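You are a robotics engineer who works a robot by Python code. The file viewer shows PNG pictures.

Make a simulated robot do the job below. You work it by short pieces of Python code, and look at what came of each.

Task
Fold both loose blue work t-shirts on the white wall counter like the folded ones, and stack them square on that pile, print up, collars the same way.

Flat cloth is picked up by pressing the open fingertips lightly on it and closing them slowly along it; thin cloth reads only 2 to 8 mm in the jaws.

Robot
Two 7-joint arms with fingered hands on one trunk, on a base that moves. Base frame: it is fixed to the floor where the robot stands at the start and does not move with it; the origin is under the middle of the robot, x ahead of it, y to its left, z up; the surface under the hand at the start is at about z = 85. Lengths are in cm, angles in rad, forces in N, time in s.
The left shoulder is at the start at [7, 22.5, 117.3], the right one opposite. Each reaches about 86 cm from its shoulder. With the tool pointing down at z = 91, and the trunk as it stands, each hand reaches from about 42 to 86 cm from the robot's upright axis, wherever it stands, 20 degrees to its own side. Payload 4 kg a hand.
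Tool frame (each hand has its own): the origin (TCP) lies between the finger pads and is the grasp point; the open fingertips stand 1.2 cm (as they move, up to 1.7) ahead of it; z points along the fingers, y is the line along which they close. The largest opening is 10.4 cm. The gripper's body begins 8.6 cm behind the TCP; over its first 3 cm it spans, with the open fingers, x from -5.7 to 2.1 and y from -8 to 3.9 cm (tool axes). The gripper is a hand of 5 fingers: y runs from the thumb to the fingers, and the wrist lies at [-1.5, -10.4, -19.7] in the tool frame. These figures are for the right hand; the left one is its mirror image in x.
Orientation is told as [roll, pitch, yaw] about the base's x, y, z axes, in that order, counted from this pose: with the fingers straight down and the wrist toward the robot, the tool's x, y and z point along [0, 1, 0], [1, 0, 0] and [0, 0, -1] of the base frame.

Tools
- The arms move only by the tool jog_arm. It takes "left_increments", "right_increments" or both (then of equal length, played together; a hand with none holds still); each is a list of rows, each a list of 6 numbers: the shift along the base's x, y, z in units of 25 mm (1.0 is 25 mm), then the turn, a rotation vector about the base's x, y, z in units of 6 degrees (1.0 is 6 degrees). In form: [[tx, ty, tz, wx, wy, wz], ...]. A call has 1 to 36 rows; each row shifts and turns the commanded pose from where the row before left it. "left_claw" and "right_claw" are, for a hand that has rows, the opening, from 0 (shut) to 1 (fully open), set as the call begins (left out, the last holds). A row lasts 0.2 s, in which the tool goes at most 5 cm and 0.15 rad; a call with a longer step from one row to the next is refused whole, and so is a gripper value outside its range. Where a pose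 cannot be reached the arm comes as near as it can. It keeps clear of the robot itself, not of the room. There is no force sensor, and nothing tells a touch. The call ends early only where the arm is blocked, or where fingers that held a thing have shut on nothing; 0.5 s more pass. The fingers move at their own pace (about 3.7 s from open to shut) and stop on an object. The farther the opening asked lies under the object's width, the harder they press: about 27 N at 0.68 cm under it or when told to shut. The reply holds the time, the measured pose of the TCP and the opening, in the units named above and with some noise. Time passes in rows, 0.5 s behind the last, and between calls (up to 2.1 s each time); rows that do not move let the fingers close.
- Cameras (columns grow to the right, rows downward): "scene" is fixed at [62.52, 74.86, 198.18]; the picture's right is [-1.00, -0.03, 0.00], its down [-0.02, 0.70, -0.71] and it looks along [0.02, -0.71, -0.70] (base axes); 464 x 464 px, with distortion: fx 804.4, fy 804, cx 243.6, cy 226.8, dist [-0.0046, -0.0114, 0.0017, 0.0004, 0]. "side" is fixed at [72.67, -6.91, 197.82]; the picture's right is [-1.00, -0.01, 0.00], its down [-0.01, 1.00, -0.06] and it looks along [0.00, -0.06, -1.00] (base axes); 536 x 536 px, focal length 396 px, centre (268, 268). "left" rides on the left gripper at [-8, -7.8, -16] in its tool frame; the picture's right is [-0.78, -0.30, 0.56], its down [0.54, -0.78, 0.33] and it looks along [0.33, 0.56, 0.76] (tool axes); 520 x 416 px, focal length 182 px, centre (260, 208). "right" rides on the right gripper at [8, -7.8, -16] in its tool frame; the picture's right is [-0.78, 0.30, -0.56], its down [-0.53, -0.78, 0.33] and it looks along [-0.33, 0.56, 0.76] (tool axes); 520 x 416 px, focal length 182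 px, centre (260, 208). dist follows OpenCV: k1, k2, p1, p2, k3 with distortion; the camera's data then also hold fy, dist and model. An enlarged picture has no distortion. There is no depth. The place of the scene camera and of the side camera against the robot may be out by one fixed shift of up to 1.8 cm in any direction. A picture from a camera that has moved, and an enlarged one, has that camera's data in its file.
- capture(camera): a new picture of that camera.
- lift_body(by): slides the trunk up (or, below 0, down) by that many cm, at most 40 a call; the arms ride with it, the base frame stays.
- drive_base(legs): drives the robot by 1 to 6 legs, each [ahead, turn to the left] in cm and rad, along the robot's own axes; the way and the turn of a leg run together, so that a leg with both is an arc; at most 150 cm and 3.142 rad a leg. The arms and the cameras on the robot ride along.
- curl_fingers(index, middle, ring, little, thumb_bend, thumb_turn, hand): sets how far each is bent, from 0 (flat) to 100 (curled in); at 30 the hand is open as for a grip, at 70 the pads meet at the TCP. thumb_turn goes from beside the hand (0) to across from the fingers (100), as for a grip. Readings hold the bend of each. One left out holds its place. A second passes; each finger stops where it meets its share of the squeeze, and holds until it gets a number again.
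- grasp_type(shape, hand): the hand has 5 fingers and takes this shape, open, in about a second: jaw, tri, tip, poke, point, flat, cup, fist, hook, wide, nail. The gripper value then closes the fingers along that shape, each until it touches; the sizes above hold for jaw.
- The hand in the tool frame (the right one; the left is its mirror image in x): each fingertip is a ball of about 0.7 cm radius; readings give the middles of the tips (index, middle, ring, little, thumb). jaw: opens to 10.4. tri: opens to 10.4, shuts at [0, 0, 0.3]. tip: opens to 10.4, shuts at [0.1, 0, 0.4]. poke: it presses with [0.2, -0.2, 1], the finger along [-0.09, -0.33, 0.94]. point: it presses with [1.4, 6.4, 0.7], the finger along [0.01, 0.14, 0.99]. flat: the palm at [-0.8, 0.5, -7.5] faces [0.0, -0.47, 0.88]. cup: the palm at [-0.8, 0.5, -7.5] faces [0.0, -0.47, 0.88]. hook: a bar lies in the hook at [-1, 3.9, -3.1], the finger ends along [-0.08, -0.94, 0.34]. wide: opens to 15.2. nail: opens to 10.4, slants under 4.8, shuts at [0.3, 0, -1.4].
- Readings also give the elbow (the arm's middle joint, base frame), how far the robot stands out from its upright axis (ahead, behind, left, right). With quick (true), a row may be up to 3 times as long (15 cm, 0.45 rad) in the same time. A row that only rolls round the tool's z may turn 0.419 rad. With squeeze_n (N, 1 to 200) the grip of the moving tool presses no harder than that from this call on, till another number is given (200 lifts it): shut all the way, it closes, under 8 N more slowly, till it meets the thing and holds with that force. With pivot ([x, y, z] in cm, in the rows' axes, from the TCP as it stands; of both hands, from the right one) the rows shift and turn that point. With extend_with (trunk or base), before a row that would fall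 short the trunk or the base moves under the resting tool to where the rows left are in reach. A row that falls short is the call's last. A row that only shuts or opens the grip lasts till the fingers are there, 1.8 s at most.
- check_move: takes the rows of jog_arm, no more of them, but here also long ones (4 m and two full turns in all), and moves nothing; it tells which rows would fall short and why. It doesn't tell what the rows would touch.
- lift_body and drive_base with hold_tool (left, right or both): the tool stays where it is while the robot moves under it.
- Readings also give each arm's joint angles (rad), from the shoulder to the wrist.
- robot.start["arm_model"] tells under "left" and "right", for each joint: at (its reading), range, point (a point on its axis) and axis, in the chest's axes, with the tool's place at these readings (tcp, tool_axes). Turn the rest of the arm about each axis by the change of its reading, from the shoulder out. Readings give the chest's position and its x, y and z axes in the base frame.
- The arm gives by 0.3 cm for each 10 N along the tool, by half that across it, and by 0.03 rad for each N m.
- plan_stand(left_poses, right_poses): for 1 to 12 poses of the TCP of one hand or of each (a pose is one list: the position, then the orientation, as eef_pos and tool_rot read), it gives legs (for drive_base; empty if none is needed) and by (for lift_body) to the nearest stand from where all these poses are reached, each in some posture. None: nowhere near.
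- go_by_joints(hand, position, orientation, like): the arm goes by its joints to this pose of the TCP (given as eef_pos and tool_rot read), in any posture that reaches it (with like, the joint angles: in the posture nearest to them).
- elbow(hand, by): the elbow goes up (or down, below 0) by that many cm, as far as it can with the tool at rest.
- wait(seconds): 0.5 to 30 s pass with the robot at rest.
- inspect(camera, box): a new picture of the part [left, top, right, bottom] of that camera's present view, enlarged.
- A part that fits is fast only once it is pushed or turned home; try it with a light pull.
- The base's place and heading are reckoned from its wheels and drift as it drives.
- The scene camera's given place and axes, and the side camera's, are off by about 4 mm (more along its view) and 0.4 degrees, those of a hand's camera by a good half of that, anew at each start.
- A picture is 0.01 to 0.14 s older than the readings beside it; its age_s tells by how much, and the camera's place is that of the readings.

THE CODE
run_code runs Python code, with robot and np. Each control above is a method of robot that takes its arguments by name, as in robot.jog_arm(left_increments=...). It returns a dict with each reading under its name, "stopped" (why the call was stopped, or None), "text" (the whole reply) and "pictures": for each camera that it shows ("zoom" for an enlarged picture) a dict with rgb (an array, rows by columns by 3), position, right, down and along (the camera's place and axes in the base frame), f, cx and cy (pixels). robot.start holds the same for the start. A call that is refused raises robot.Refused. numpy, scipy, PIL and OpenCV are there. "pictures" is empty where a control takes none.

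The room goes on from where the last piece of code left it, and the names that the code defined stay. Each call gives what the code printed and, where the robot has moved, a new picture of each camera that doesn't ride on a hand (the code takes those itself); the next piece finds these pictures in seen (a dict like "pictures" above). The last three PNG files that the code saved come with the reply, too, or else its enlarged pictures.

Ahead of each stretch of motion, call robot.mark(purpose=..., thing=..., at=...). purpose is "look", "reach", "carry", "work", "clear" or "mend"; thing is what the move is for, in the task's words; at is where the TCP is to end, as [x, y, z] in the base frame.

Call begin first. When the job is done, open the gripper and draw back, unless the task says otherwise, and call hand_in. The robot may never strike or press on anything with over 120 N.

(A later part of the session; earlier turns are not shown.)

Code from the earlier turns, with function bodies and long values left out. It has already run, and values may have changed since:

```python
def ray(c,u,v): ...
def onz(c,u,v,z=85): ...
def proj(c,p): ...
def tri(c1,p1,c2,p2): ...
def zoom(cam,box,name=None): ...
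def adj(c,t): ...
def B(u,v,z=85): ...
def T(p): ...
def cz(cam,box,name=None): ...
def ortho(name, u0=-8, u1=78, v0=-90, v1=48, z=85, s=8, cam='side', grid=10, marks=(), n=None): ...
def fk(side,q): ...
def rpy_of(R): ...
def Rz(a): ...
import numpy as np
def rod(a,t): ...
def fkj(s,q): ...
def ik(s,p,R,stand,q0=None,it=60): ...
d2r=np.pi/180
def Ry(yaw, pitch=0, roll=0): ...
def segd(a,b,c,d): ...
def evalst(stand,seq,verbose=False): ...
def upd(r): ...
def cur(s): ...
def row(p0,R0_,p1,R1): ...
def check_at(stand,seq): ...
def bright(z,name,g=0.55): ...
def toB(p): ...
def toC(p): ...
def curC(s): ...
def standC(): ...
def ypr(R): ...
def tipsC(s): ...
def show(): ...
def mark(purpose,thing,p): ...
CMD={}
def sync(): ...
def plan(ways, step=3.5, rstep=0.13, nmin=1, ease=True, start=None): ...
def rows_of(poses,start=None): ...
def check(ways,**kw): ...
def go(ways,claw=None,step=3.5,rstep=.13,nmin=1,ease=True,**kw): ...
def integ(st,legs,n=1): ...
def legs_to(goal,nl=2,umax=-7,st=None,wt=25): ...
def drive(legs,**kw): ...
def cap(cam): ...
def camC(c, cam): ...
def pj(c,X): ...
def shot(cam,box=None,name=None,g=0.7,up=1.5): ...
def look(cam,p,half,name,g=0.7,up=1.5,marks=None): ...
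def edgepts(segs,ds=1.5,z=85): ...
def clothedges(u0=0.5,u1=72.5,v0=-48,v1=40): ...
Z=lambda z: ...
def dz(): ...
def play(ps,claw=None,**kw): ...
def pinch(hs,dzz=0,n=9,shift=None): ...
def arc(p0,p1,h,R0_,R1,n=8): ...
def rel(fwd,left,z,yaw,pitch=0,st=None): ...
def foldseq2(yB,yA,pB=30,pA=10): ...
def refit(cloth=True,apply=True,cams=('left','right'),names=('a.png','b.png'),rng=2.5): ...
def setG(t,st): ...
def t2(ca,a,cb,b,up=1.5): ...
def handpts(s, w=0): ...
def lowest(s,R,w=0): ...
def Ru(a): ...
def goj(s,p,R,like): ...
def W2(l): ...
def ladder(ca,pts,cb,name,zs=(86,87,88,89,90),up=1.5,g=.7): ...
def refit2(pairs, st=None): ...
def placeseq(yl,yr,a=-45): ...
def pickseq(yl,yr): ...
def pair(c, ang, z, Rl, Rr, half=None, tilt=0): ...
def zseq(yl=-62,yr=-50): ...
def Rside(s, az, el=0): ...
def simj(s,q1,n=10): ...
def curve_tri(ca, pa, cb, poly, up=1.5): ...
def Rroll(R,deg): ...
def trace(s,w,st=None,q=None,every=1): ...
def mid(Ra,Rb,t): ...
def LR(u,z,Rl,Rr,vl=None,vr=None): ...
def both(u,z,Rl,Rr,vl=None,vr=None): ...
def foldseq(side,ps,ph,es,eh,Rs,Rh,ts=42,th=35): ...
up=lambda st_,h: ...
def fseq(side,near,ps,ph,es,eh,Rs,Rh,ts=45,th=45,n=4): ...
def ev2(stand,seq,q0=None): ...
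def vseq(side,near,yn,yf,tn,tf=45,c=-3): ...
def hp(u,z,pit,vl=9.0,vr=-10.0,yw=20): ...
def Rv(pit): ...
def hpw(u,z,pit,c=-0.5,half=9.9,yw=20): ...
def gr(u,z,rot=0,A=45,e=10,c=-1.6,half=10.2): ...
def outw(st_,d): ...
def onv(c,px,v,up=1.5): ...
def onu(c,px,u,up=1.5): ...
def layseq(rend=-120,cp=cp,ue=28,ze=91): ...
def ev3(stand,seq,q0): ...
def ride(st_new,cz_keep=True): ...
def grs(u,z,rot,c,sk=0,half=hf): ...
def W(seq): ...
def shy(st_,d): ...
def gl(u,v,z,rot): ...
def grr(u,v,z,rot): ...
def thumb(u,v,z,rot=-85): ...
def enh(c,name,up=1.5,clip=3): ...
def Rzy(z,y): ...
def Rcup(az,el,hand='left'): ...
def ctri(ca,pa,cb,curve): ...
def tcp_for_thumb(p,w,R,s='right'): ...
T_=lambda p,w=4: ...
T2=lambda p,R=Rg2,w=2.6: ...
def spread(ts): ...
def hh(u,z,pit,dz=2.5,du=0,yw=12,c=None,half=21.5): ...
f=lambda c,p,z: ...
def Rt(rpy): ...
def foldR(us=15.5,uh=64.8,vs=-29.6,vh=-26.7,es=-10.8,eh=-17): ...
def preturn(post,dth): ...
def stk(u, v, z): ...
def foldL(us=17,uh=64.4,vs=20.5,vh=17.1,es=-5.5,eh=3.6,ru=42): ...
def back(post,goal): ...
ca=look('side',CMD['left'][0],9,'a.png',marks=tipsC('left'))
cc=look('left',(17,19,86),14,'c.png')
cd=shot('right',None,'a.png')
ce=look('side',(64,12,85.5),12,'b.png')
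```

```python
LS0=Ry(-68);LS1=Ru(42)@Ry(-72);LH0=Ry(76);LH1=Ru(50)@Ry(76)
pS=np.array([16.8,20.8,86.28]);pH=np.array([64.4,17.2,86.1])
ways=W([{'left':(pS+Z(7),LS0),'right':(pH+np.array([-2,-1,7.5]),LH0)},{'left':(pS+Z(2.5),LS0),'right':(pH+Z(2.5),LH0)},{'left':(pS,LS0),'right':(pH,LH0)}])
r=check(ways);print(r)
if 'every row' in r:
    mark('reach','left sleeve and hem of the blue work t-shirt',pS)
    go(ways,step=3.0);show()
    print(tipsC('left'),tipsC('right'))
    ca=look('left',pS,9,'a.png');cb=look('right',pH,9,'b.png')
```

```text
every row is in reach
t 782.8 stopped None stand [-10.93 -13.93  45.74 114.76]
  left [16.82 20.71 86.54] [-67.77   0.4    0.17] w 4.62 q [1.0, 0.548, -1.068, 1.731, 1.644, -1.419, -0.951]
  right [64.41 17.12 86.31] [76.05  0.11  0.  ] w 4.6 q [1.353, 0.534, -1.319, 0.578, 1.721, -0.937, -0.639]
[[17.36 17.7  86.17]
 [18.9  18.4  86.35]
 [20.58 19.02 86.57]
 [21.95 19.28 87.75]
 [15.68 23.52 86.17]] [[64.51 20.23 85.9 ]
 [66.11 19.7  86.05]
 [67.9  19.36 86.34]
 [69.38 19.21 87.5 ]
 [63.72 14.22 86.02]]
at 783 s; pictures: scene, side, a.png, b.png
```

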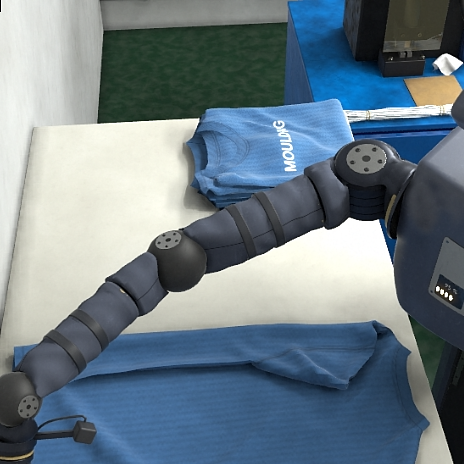

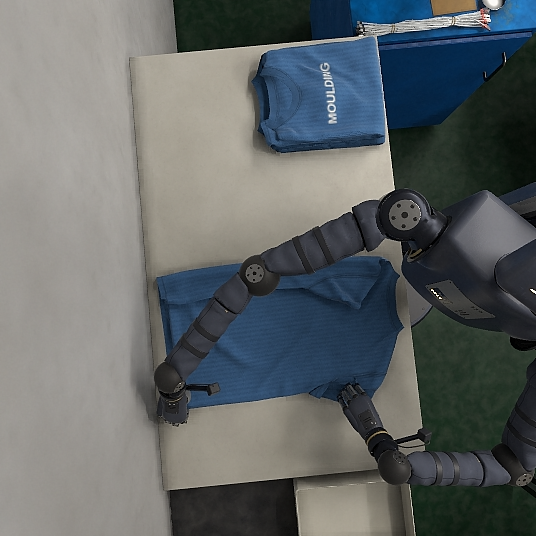

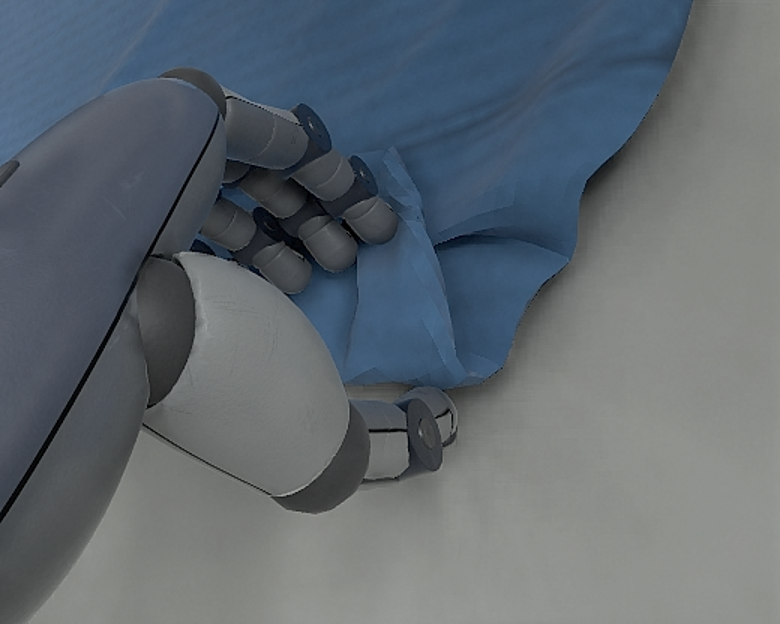

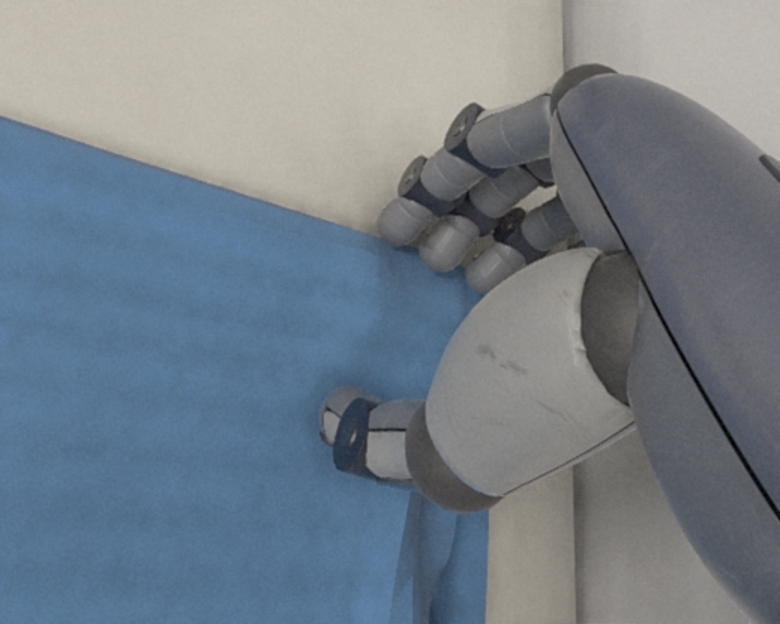

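```python
pinch(['left','right'],n=9,shift={'left':(0.6,-2.0,0),'right':(-0.3,-2.1,0)});show()
ca=look('left',CMD['left'][0],9,'a.png');cb=look('right',CMD['right'][0],9,'b.png')
```

```text
t 785.1 stopped None stand [-10.93 -13.93  45.74 114.74]
  left [17.45 18.64 86.64] [-67.77   0.29   0.17] w 0.0 q [1.0, 0.513, -1.084, 1.758, 1.616, -1.405, -0.895]
  right [64.05 15.14 86.43] [76.05  0.29 -0.11] w 0.0 q [1.332, 0.635, -1.323, 0.733, 1.7, -0.925, -0.572]
at 786 s; pictures: scene, side, a.png, b.png
```

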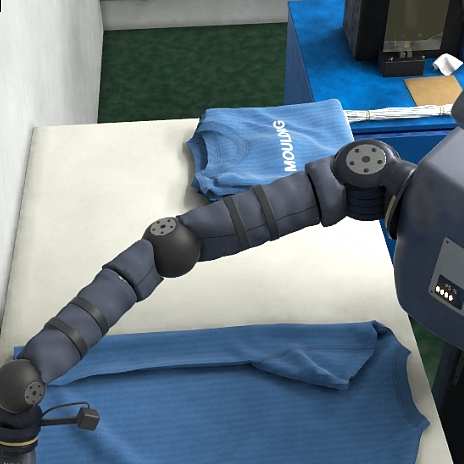

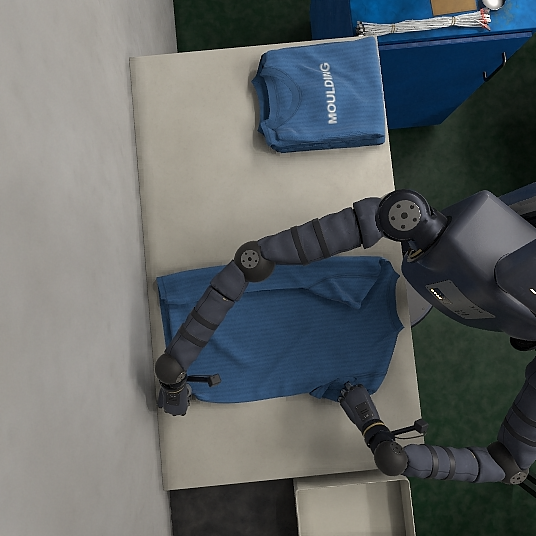

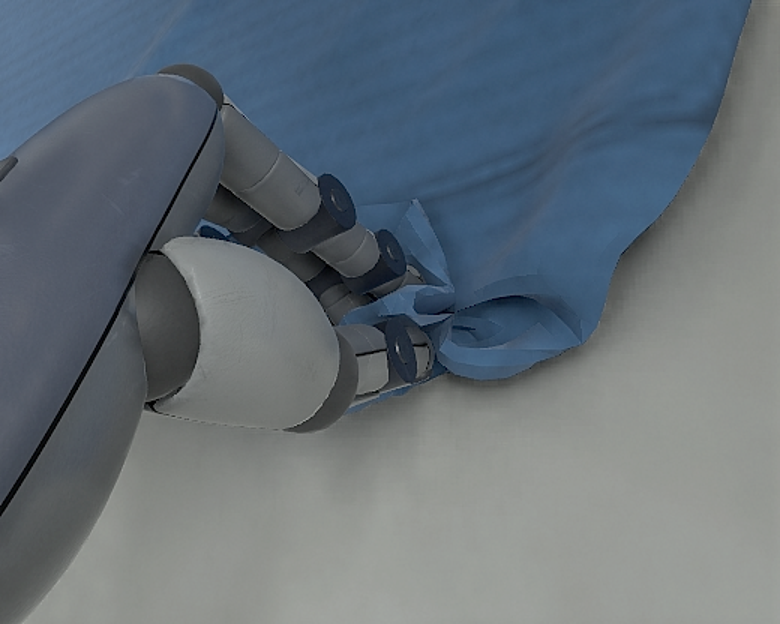

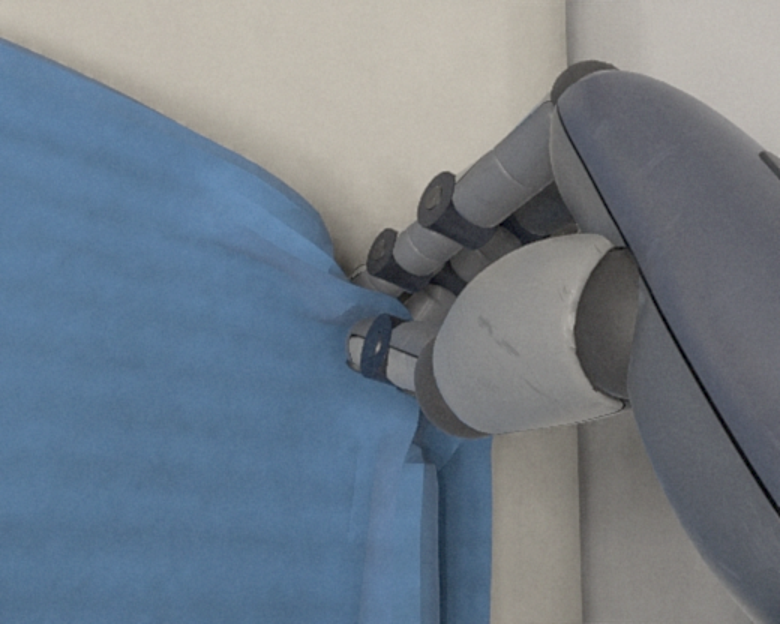

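```python
eS=np.array([17.2,-3.0,88.9]);eH=np.array([64.1,4.8,88.4])
ways={'left':arc(CMD['left'][0],eS,5.5,LS0,LS1),'right':arc(CMD['right'][0],eH,2.8,LH0,LH1)}
r=check(ways);print(r)
if 'every row' in r:
    mark('work','fold the left side of the blue work t-shirt',eS)
    go(ways,step=2.0,rstep=.08);show()
    ortho('now.png',-5,76,-30,35,s=10,grid=5)
    ca=shot('left',None,'a.png');cb=shot('right',None,'b.png')
```

```text
every row is in reach
t 790.5 stopped None stand [-10.93 -13.93  45.74 114.7 ]
  left [17.14 -2.94 88.89] [-66.56 -39.48  15.58] w 0.0 q [1.422, -0.265, -1.628, 1.897, 1.22, -1.665, 0.024]
  right [64.1   4.9  88.39] [68.83 48.19 16.1 ] w 0.0 q [0.532, 0.864, -0.354, 1.021, 2.475, -0.834, -1.438]
at 791 s; pictures: scene, side, now.png, a.png, b.png
```

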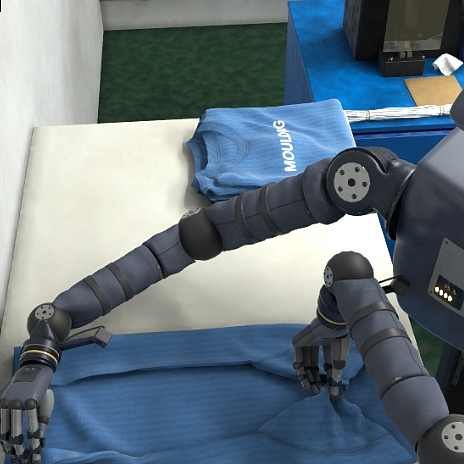

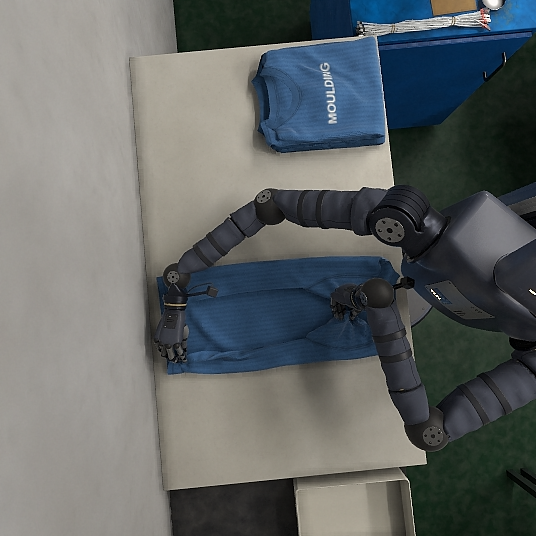

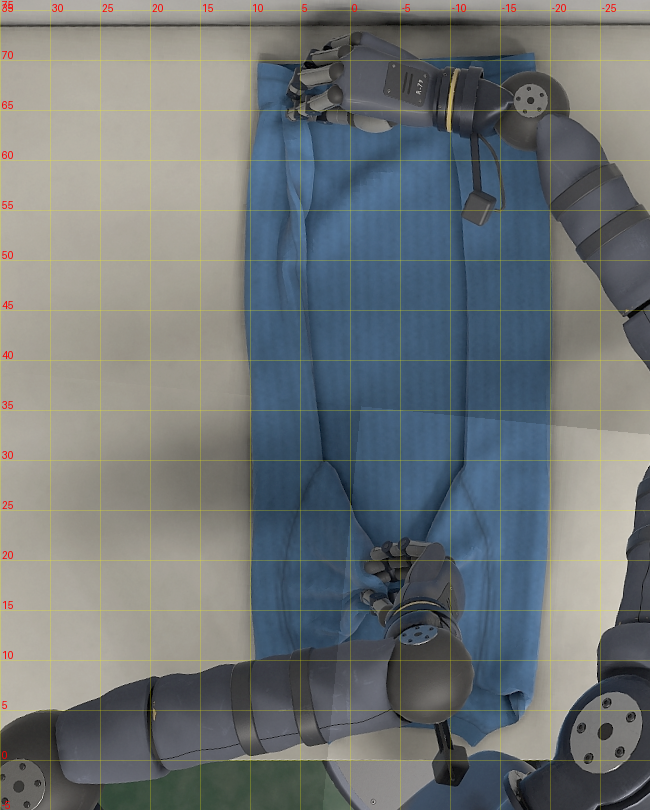

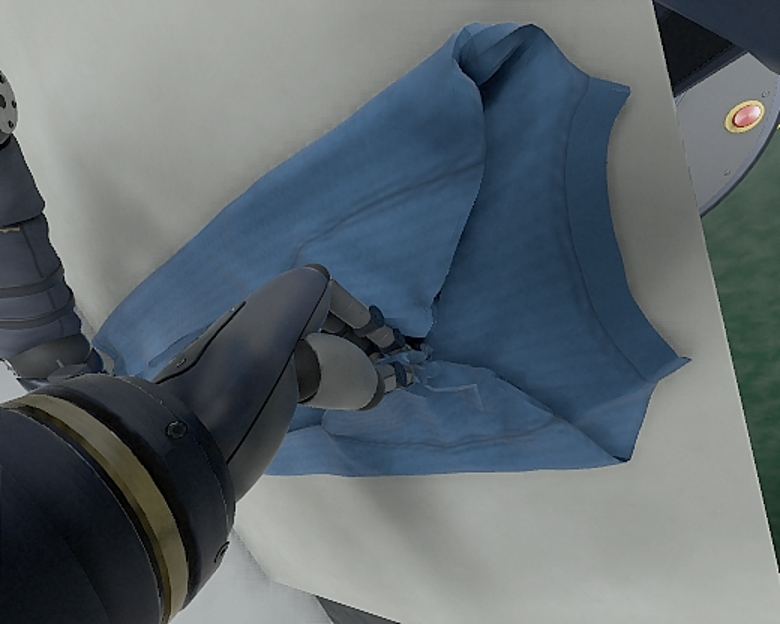

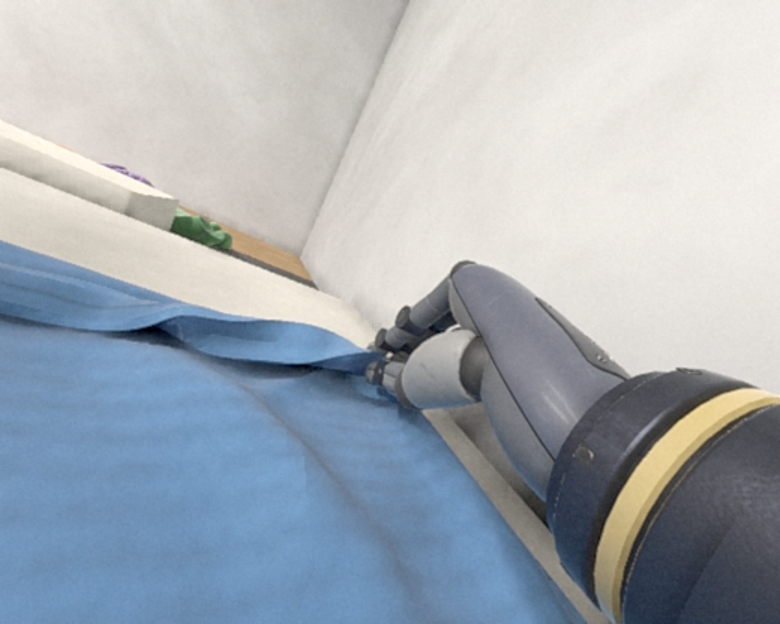

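```python
eS=np.array([16.8,-5.6,88.7]);eH=np.array([64.3,2.9,88.3])
ways={'left':[(eS,LS1)],'right':[(eH,LH1)]}
r=check(ways);print(r)
if 'every row' in r:
    go(ways,step=1.0);show()
    ortho('now.png',-5,76,-30,35,s=10,grid=5)
    ca=shot('left',None,'a.png');cb=look('right',(58,4,87),12,'b.png')
```

```text
every row is in reach
t 791.8 stopped None stand [-10.93 -13.93  45.74 114.7 ]
  left [16.75 -5.6  88.63] [-66.45 -39.48  15.58] w 0.0 q [1.408, -0.34, -1.641, 1.866, 1.216, -1.677, 0.07]
  right [64.33  3.   88.27] [68.83 48.19 16.1 ] w 0.0 q [0.485, 0.862, -0.267, 1.019, 2.429, -0.883, -1.422]
at 793 s; pictures: scene, side, now.png, a.png, b.png
```

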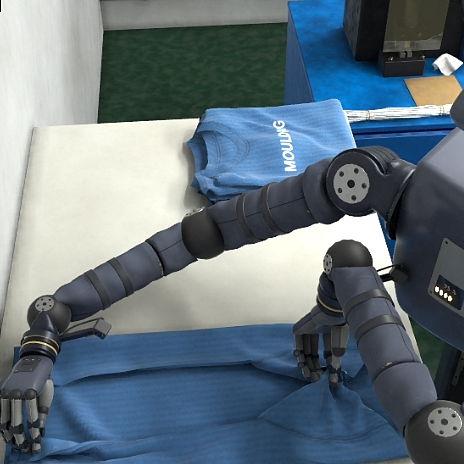

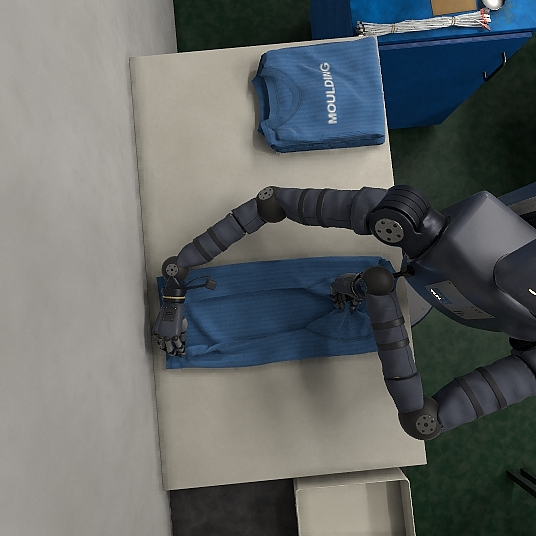

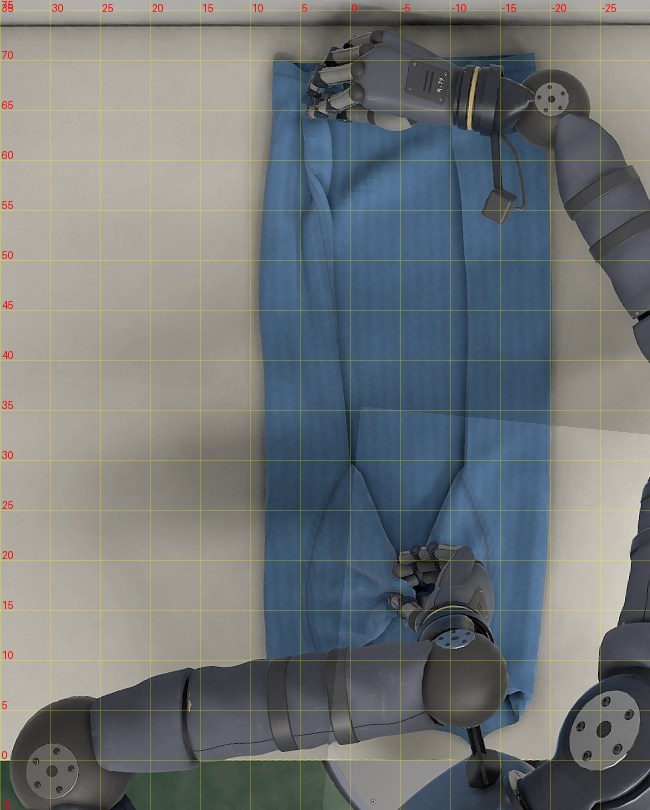

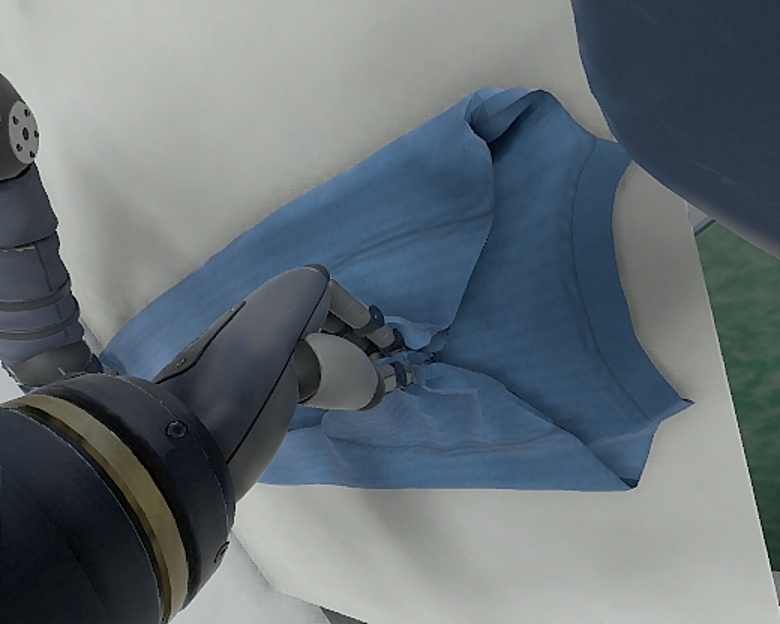

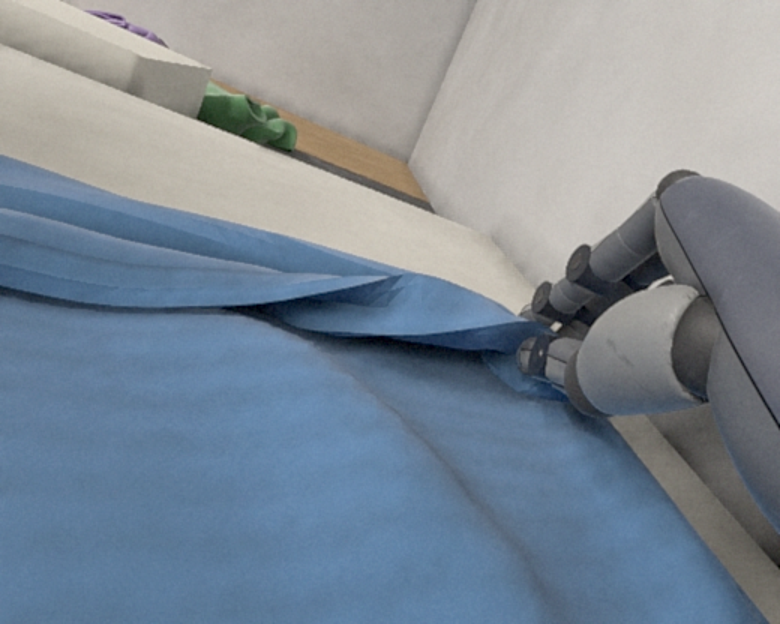

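```python
pl,pr=CMD['left'][0],CMD['right'][0]
w1={'left':[(pl+np.array([0.8,0.3,1.3]),LS1)],'right':[(pr+np.array([0,-0.8,1.3]),LH1)]}
w2={'left':[(pl+np.array([0.8,0.3,1.3]),LS1),(pl+np.array([3,0,4]),mid(LS0,LS1,.75)),(pl+np.array([6,1,8]),mid(LS0,LS1,.4))],
    'right':[(pr+np.array([0,-0.8,1.3]),LH1),(pr+np.array([-1,-1.8,3.5]),mid(LH0,LH1,.8)),(pr+np.array([-4,-1.5,7]),mid(LH0,LH1,.3))]}
r=check(w2);print(r)
if 'every row' in r:
    mark('clear','blue work t-shirt',w2['left'][-1][0])
    go(w1,claw={'left':3.3,'right':3.3},nmin=6,ease=False)
    go({s:w2[s][1:] for s in w2},step=2.5);show()
    ortho('now.png',-5,76,-30,35,s=10,grid=5)
    ca=shot('left',None,'a.png');cb=look('right',(56,4,87),14,'b.png')
```

```text
every row is in reach
t 798.6 stopped None stand [-10.93 -13.93  45.74 114.36]
  left [22.76 -4.6  96.65] [-68.74 -15.99   5.73] w 3.48 q [1.623, -0.112, -1.482, 1.775, 1.595, -1.267, -0.147]
  right [60.33  1.43 95.35] [75.47 14.61  3.5 ] w 3.24 q [0.918, 1.197, -0.768, 1.461, 1.752, -0.915, -0.471]
at 799 s; pictures: scene, side, now.png, a.png, b.png
```

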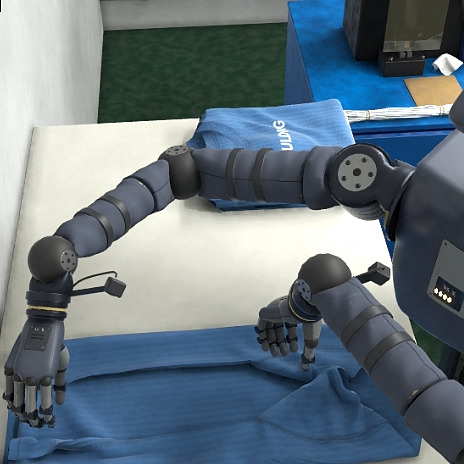

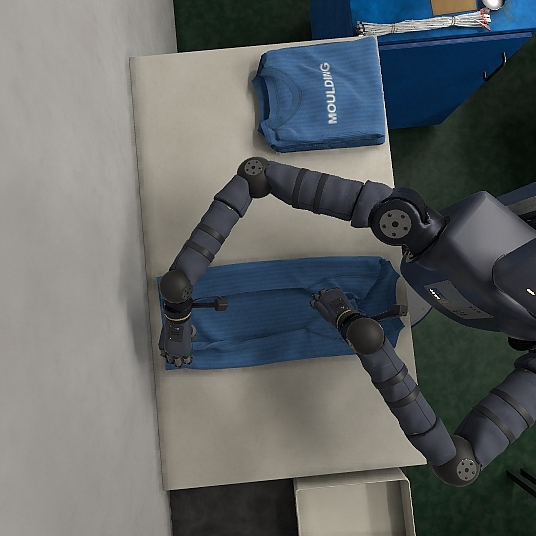

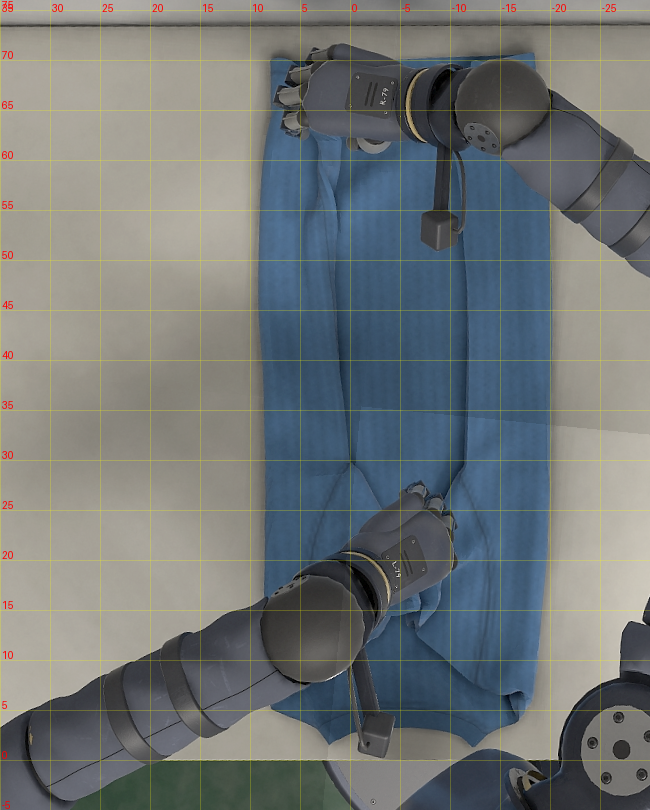

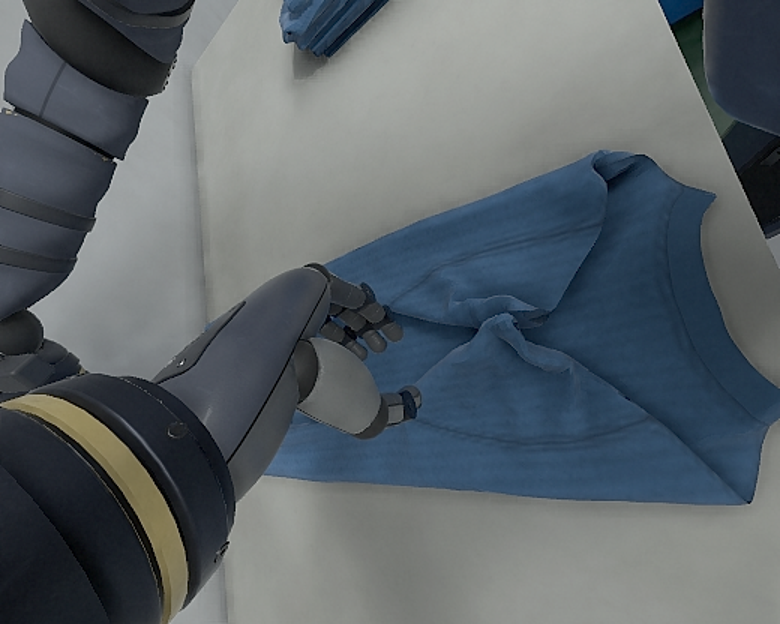

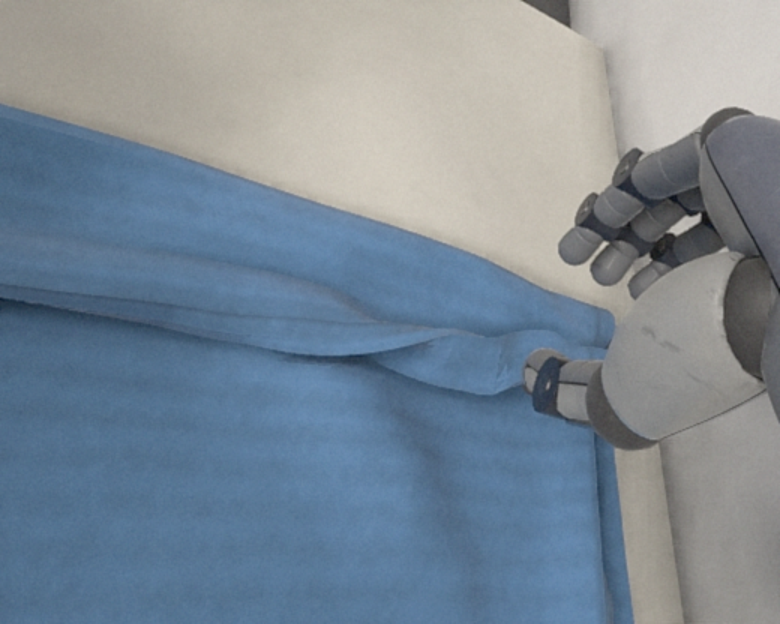

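```python
c1=look('right',(56,4,87),12,'a.png');enh(c1,'a.png')
c3=look('side',(56,4,87),14,'c.png');enh(c3,'c.png')
c2=look('scene',(56,0,87),16,'b.png');enh(c2,'b.png')
```

```text
at 799 s; pictures: a.png, c.png, b.png
```

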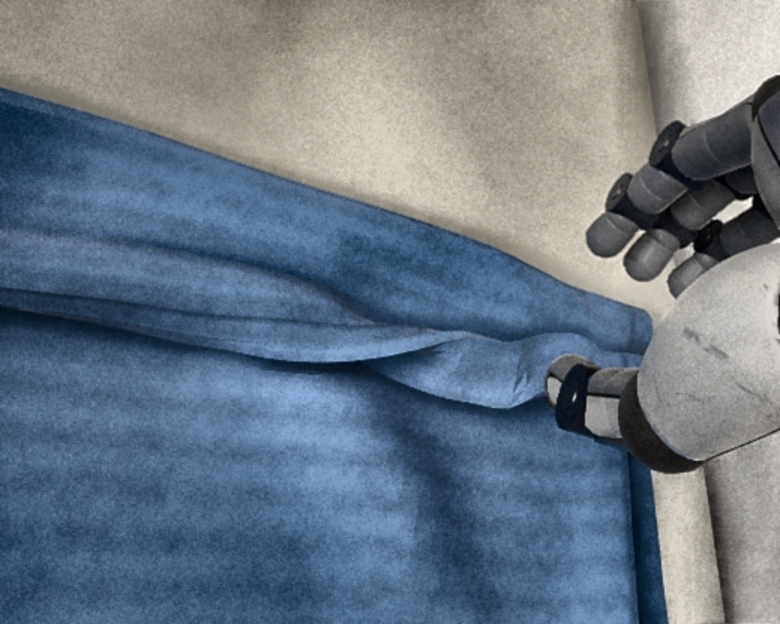

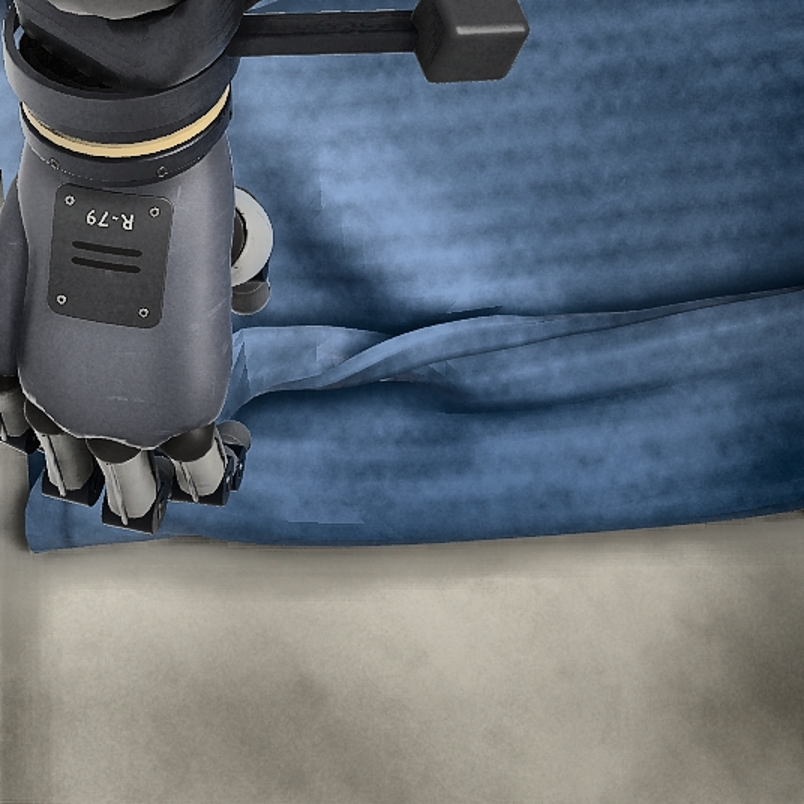

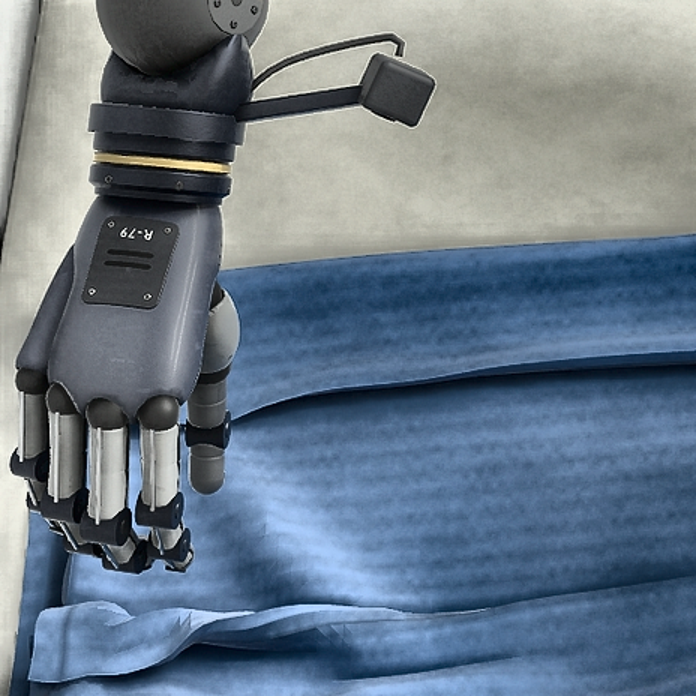

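```python
print(t2(c1,(445,342),c3,(335,387)), curve_tri(c1,(430,329),c3,[(230,410),(260,392),(320,380),(400,380),(460,400)]),curve_tri(c1,(300,362),c3,[(400,335),(470,318),(600,312),(800,288)]),curve_tri(c1,(500,408),c3,[(235,330),(320,325),(400,335)]))
print(curve_tri(c1,(200,258),c3,[(460,400),(560,400),(700,380)]))
c4=look('left',(17,-6,87),9,'a.png');enh(c4,'a.png')
c5=look('scene',(17,-6,87),12,'b.png');enh(c5,'b.png')
c6=look('side',(17,-6,87),12,'c.png');enh(c6,'c.png')
```

```text
(array([58.2,  3. , 87.5]), np.float64(0.37)) (array([56.9,  2.6, 89.1]), np.float64(0.6)) (array([53.2,  1. , 88.1]), np.float64(0.6)) (array([60.2,  0.6, 88.3]), np.float64(0.4))
(array([49.4,  4.1, 87.4]), np.float64(0.8))
at 799 s; pictures: a.png, b.png, c.png
```

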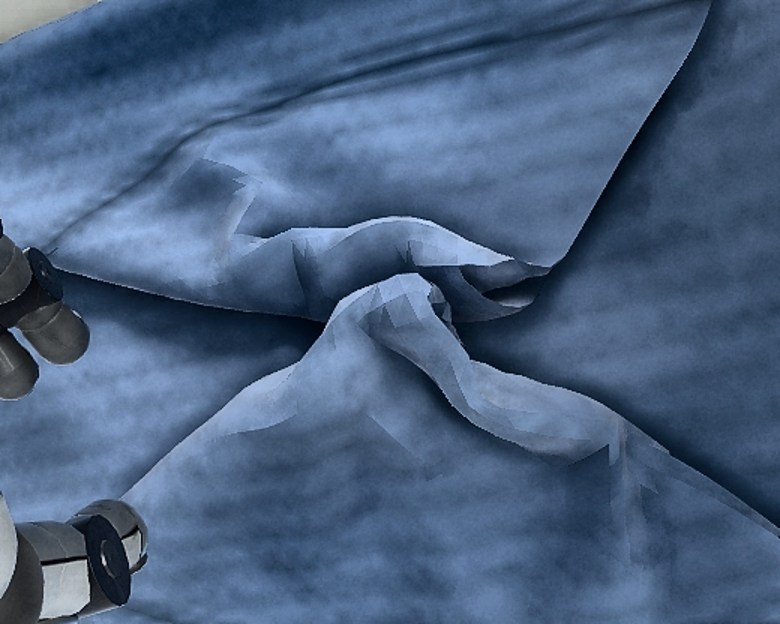

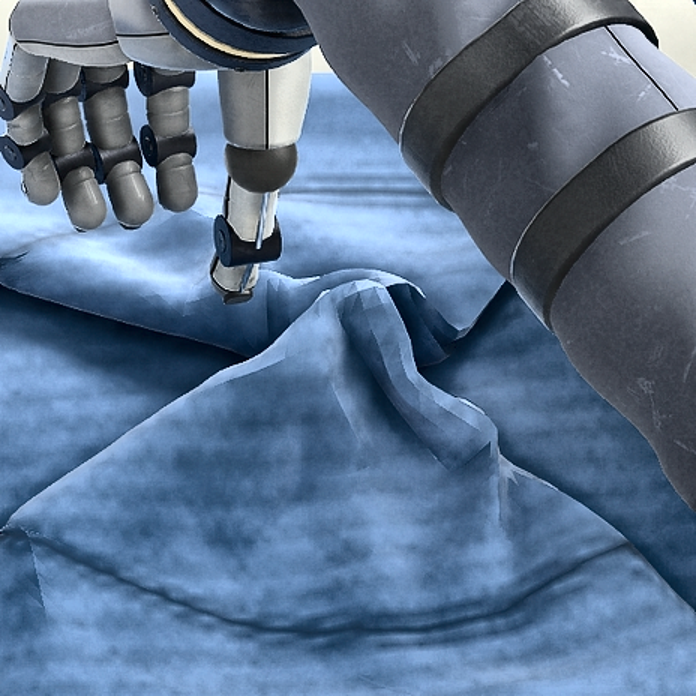

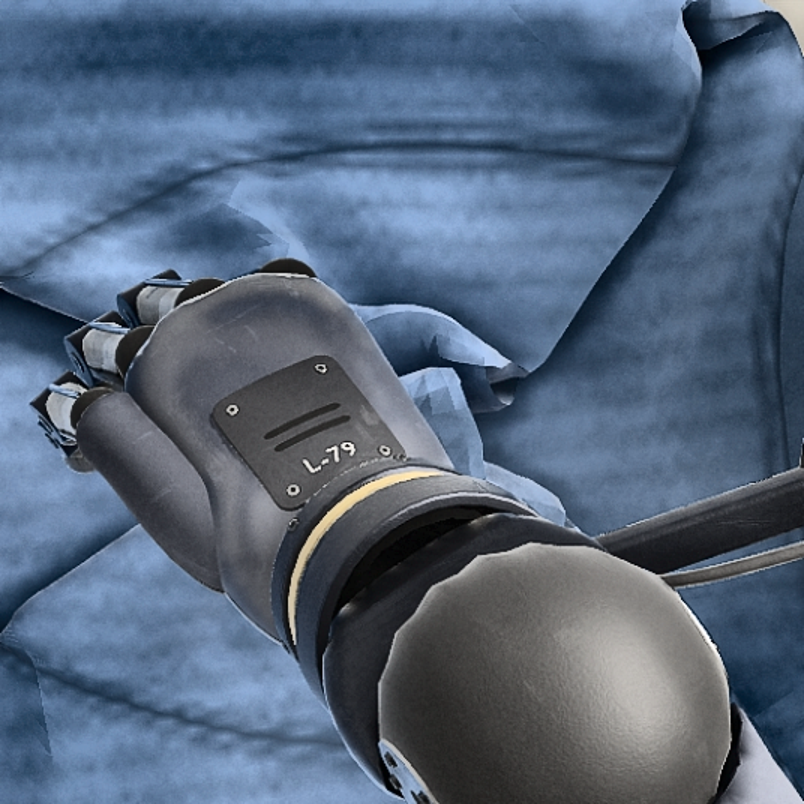

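```python
print(t2(c4,(405,274),c6,(435,369)),t2(c4,(405,274),c5,(360,281)),t2(c4,(400,217),c6,(410,305)),t2(c4,(551,268),c6,(527,373)),t2(c4,(620,420),c5,(497,440)))
```

```text
(array([16.2, -7. , 88.2]), np.float64(0.1)) (array([16.3, -7. , 89.5]), np.float64(0.6)) (array([16.3, -8.9, 85.9]), np.float64(0.12)) (array([12.9, -6.6, 85.3]), np.float64(0.08)) (array([12.4, -2.3, 86.6]), np.float64(0.22))
at 799 s; pictures: none, as the robot has not moved
```

```python
RkR=Ry(78,-10);RkL=Ry(-72,-10)
tR=np.array([-1.06,2.85,.4]);tL=np.array([0.3,2.85,.4])
sR=lambda u,v,z:(np.array([u,v,z])-RkR@tR,RkR)
sL=lambda u,v,z:(np.array([u,v,z])-RkL@tL,RkL)
ways={'right':[sR(57.5,6.2,90.5),sR(57.5,6.2,87.1),sR(57.5,2,87.05),sR(57.5,-2.5,87.1),sR(56,-4,93.5)],
      'left':[sL(16.5,-1.5,91.5),sL(16.3,-2.5,87.7),sL(16.3,-6,87.6),sL(16.3,-9.5,87.6),sL(20,-10,94)]}
r=check(ways);print(r)
if 'every row' in r:
    mark('work','blue work t-shirt (smooth the folded side and sleeves)',ways['right'][-1][0])
    go(ways,claw={'left':4.6,'right':4.6},step=2.0);show()
    ortho('now.png',-5,76,-30,35,s=10,grid=5)
    c1=look('right',(56,2,87),14,'a.png');enh(c1,'a.png')
    c4=look('left',(17,-6,87),12,'b.png');enh(c4,'b.png')
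```

```text
every row is in reach
t 802.5 stopped None stand [-10.93 -13.93  45.74 115.16]
  left [18.82 -7.49 94.92] [-72.06 -10.03   0.11] w 4.6 q [1.545, -0.075, -1.52, 1.885, 1.607, -1.159, -0.103]
  right [54.35 -6.36 94.42] [77.82 -9.91  0.11] w 4.32 q [1.0, 1.302, -0.86, 1.679, 1.56, -1.279, -0.255]
at 802 s; pictures: scene, side, now.png, a.png, b.png
```

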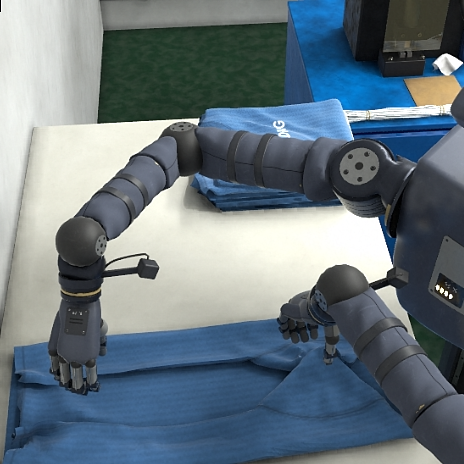

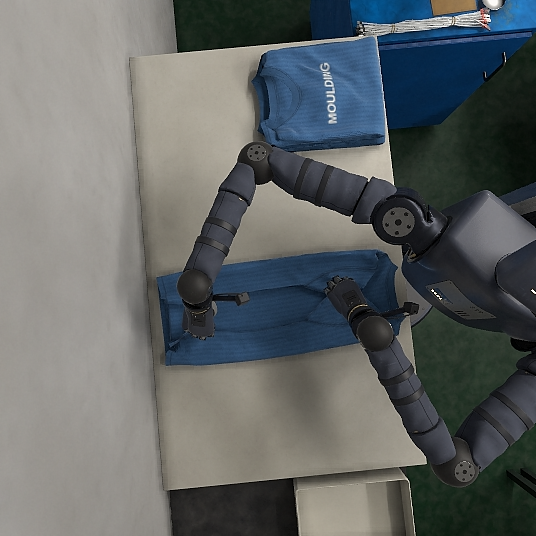

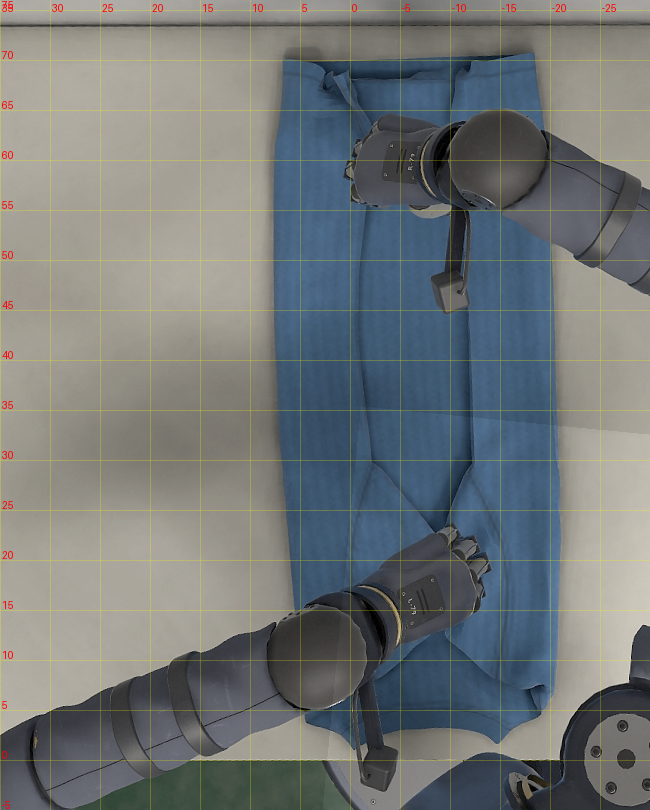

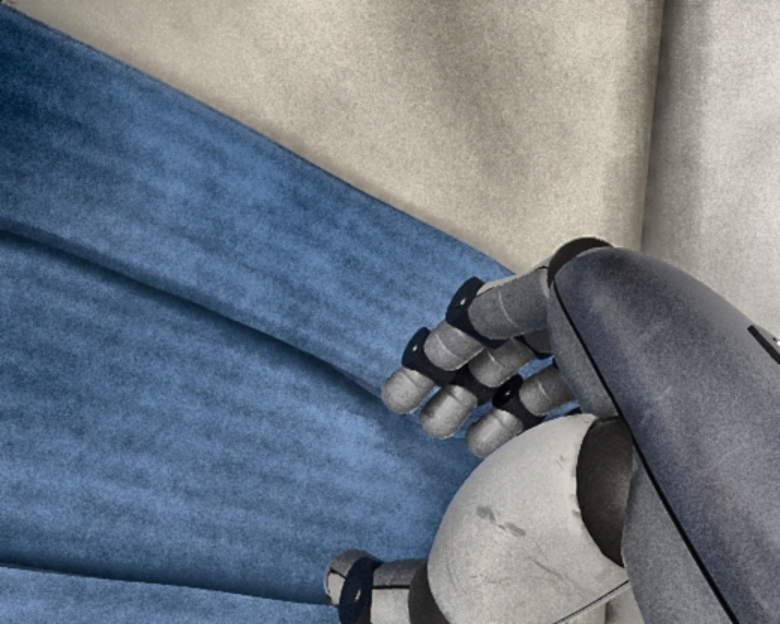

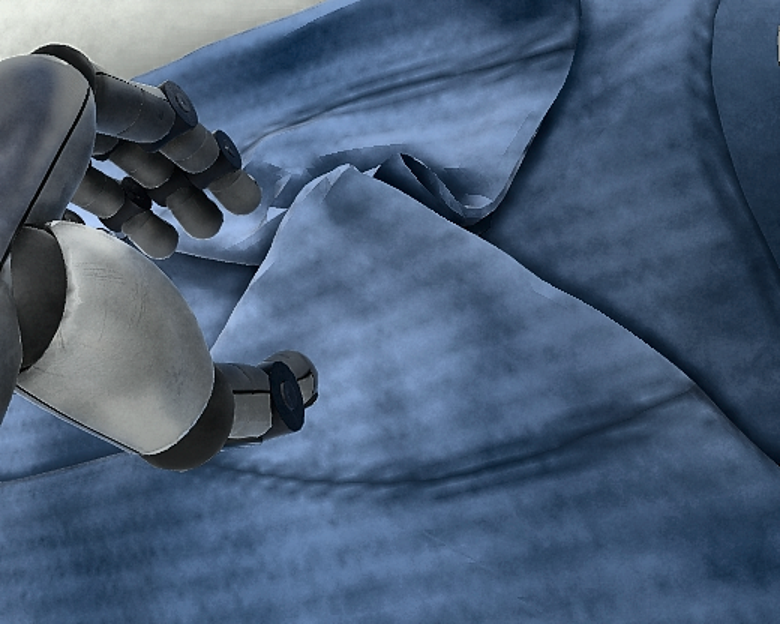

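```python
c3=look('side',(66,-6,86),16,'c.png');enh(c3,'c.png')
c2=look('scene',(66,-6,86),16,'b.png');enh(c2,'b.png')
```

```text
at 802 s; pictures: c.png, b.png
```

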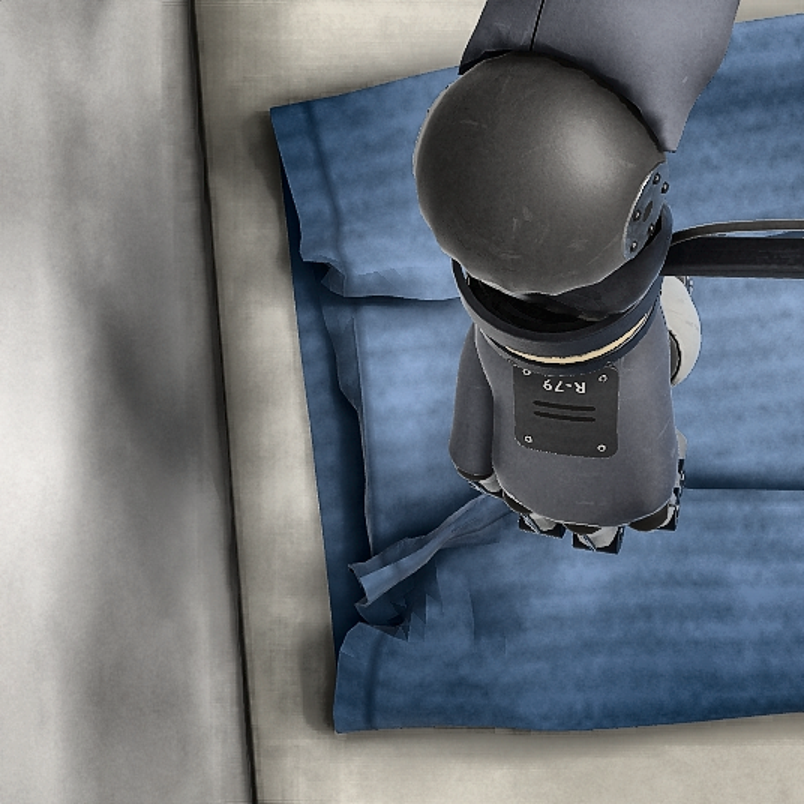

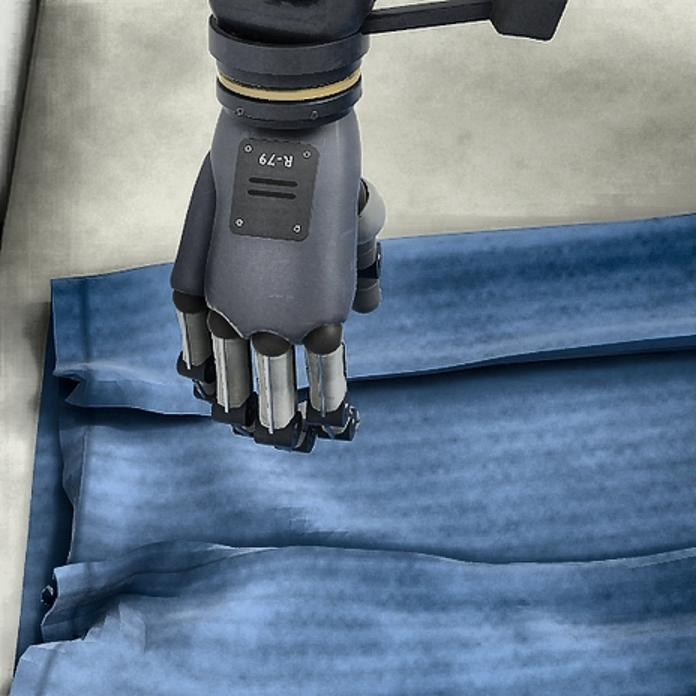

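```python
show()
for p in [(271,107),(335,733),(310,400),(360,400),(330,290),(355,570),(345,630)]:print(p,f(c3,p,85.8))
def H2(u,z,pit,c=-5.9,half=9.3,yw=20):
    a,b=hpw(u,z,pit,c,half,yw);return {'left':(np.array(a[0],float),a[1]),'right':(np.array(b[0],float),b[1])}
seqH=[H2(62,94,-4),H2(64.5,86.3,-4),H2(61.3,86.3,-4),H2(65.1,88,-4),H2(65.1,86.1,-4),H2(63,86.1,-4),H2(51,99.5,15),H2(39.5,108,30)]
for stv in [(-10.9,-13.9,6),(-10.9,-13.9,3),(-10.6,-11,3),(-10.6,-8,1),(-10.6,-6,0)]:
    print(stv,check_at((stv[0],stv[1],stv[2]*d2r,115.1),seqH)[:260])
```

```text
t 802.5 stopped None stand [-10.93 -13.93  45.74 115.16]
  left [18.82 -7.49 94.92] [-72.06 -10.03   0.11] w 4.6 q [1.545, -0.075, -1.52, 1.885, 1.607, -1.159, -0.103]
  right [54.35 -6.36 94.42] [77.82 -9.91  0.11] w 4.32 q [1.0, 1.302, -0.86, 1.679, 1.56, -1.279, -0.255]
(271, 107) [ 70.42 -18.38  85.8 ]
(335, 733) [69.82  6.63 85.8 ]
(310, 400) [69.78 -6.56 85.8 ]
(360, 400) [67.79 -6.37 85.8 ]
(330, 290) [ 68.64 -10.85  85.8 ]
(355, 570) [68.52  0.32 85.8 ]
(345, 630) [69.1   2.64 85.8 ]
(-10.9, -13.9, 6) every row is in reach
(-10.9, -13.9, 3) every row is in reach
(-10.6, -11, 3) every row is in reach
(-10.6, -8, 1) every row is in reach
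(-10.6, -6, 0) every row is in reach
at 802 s; pictures: scene, side
```

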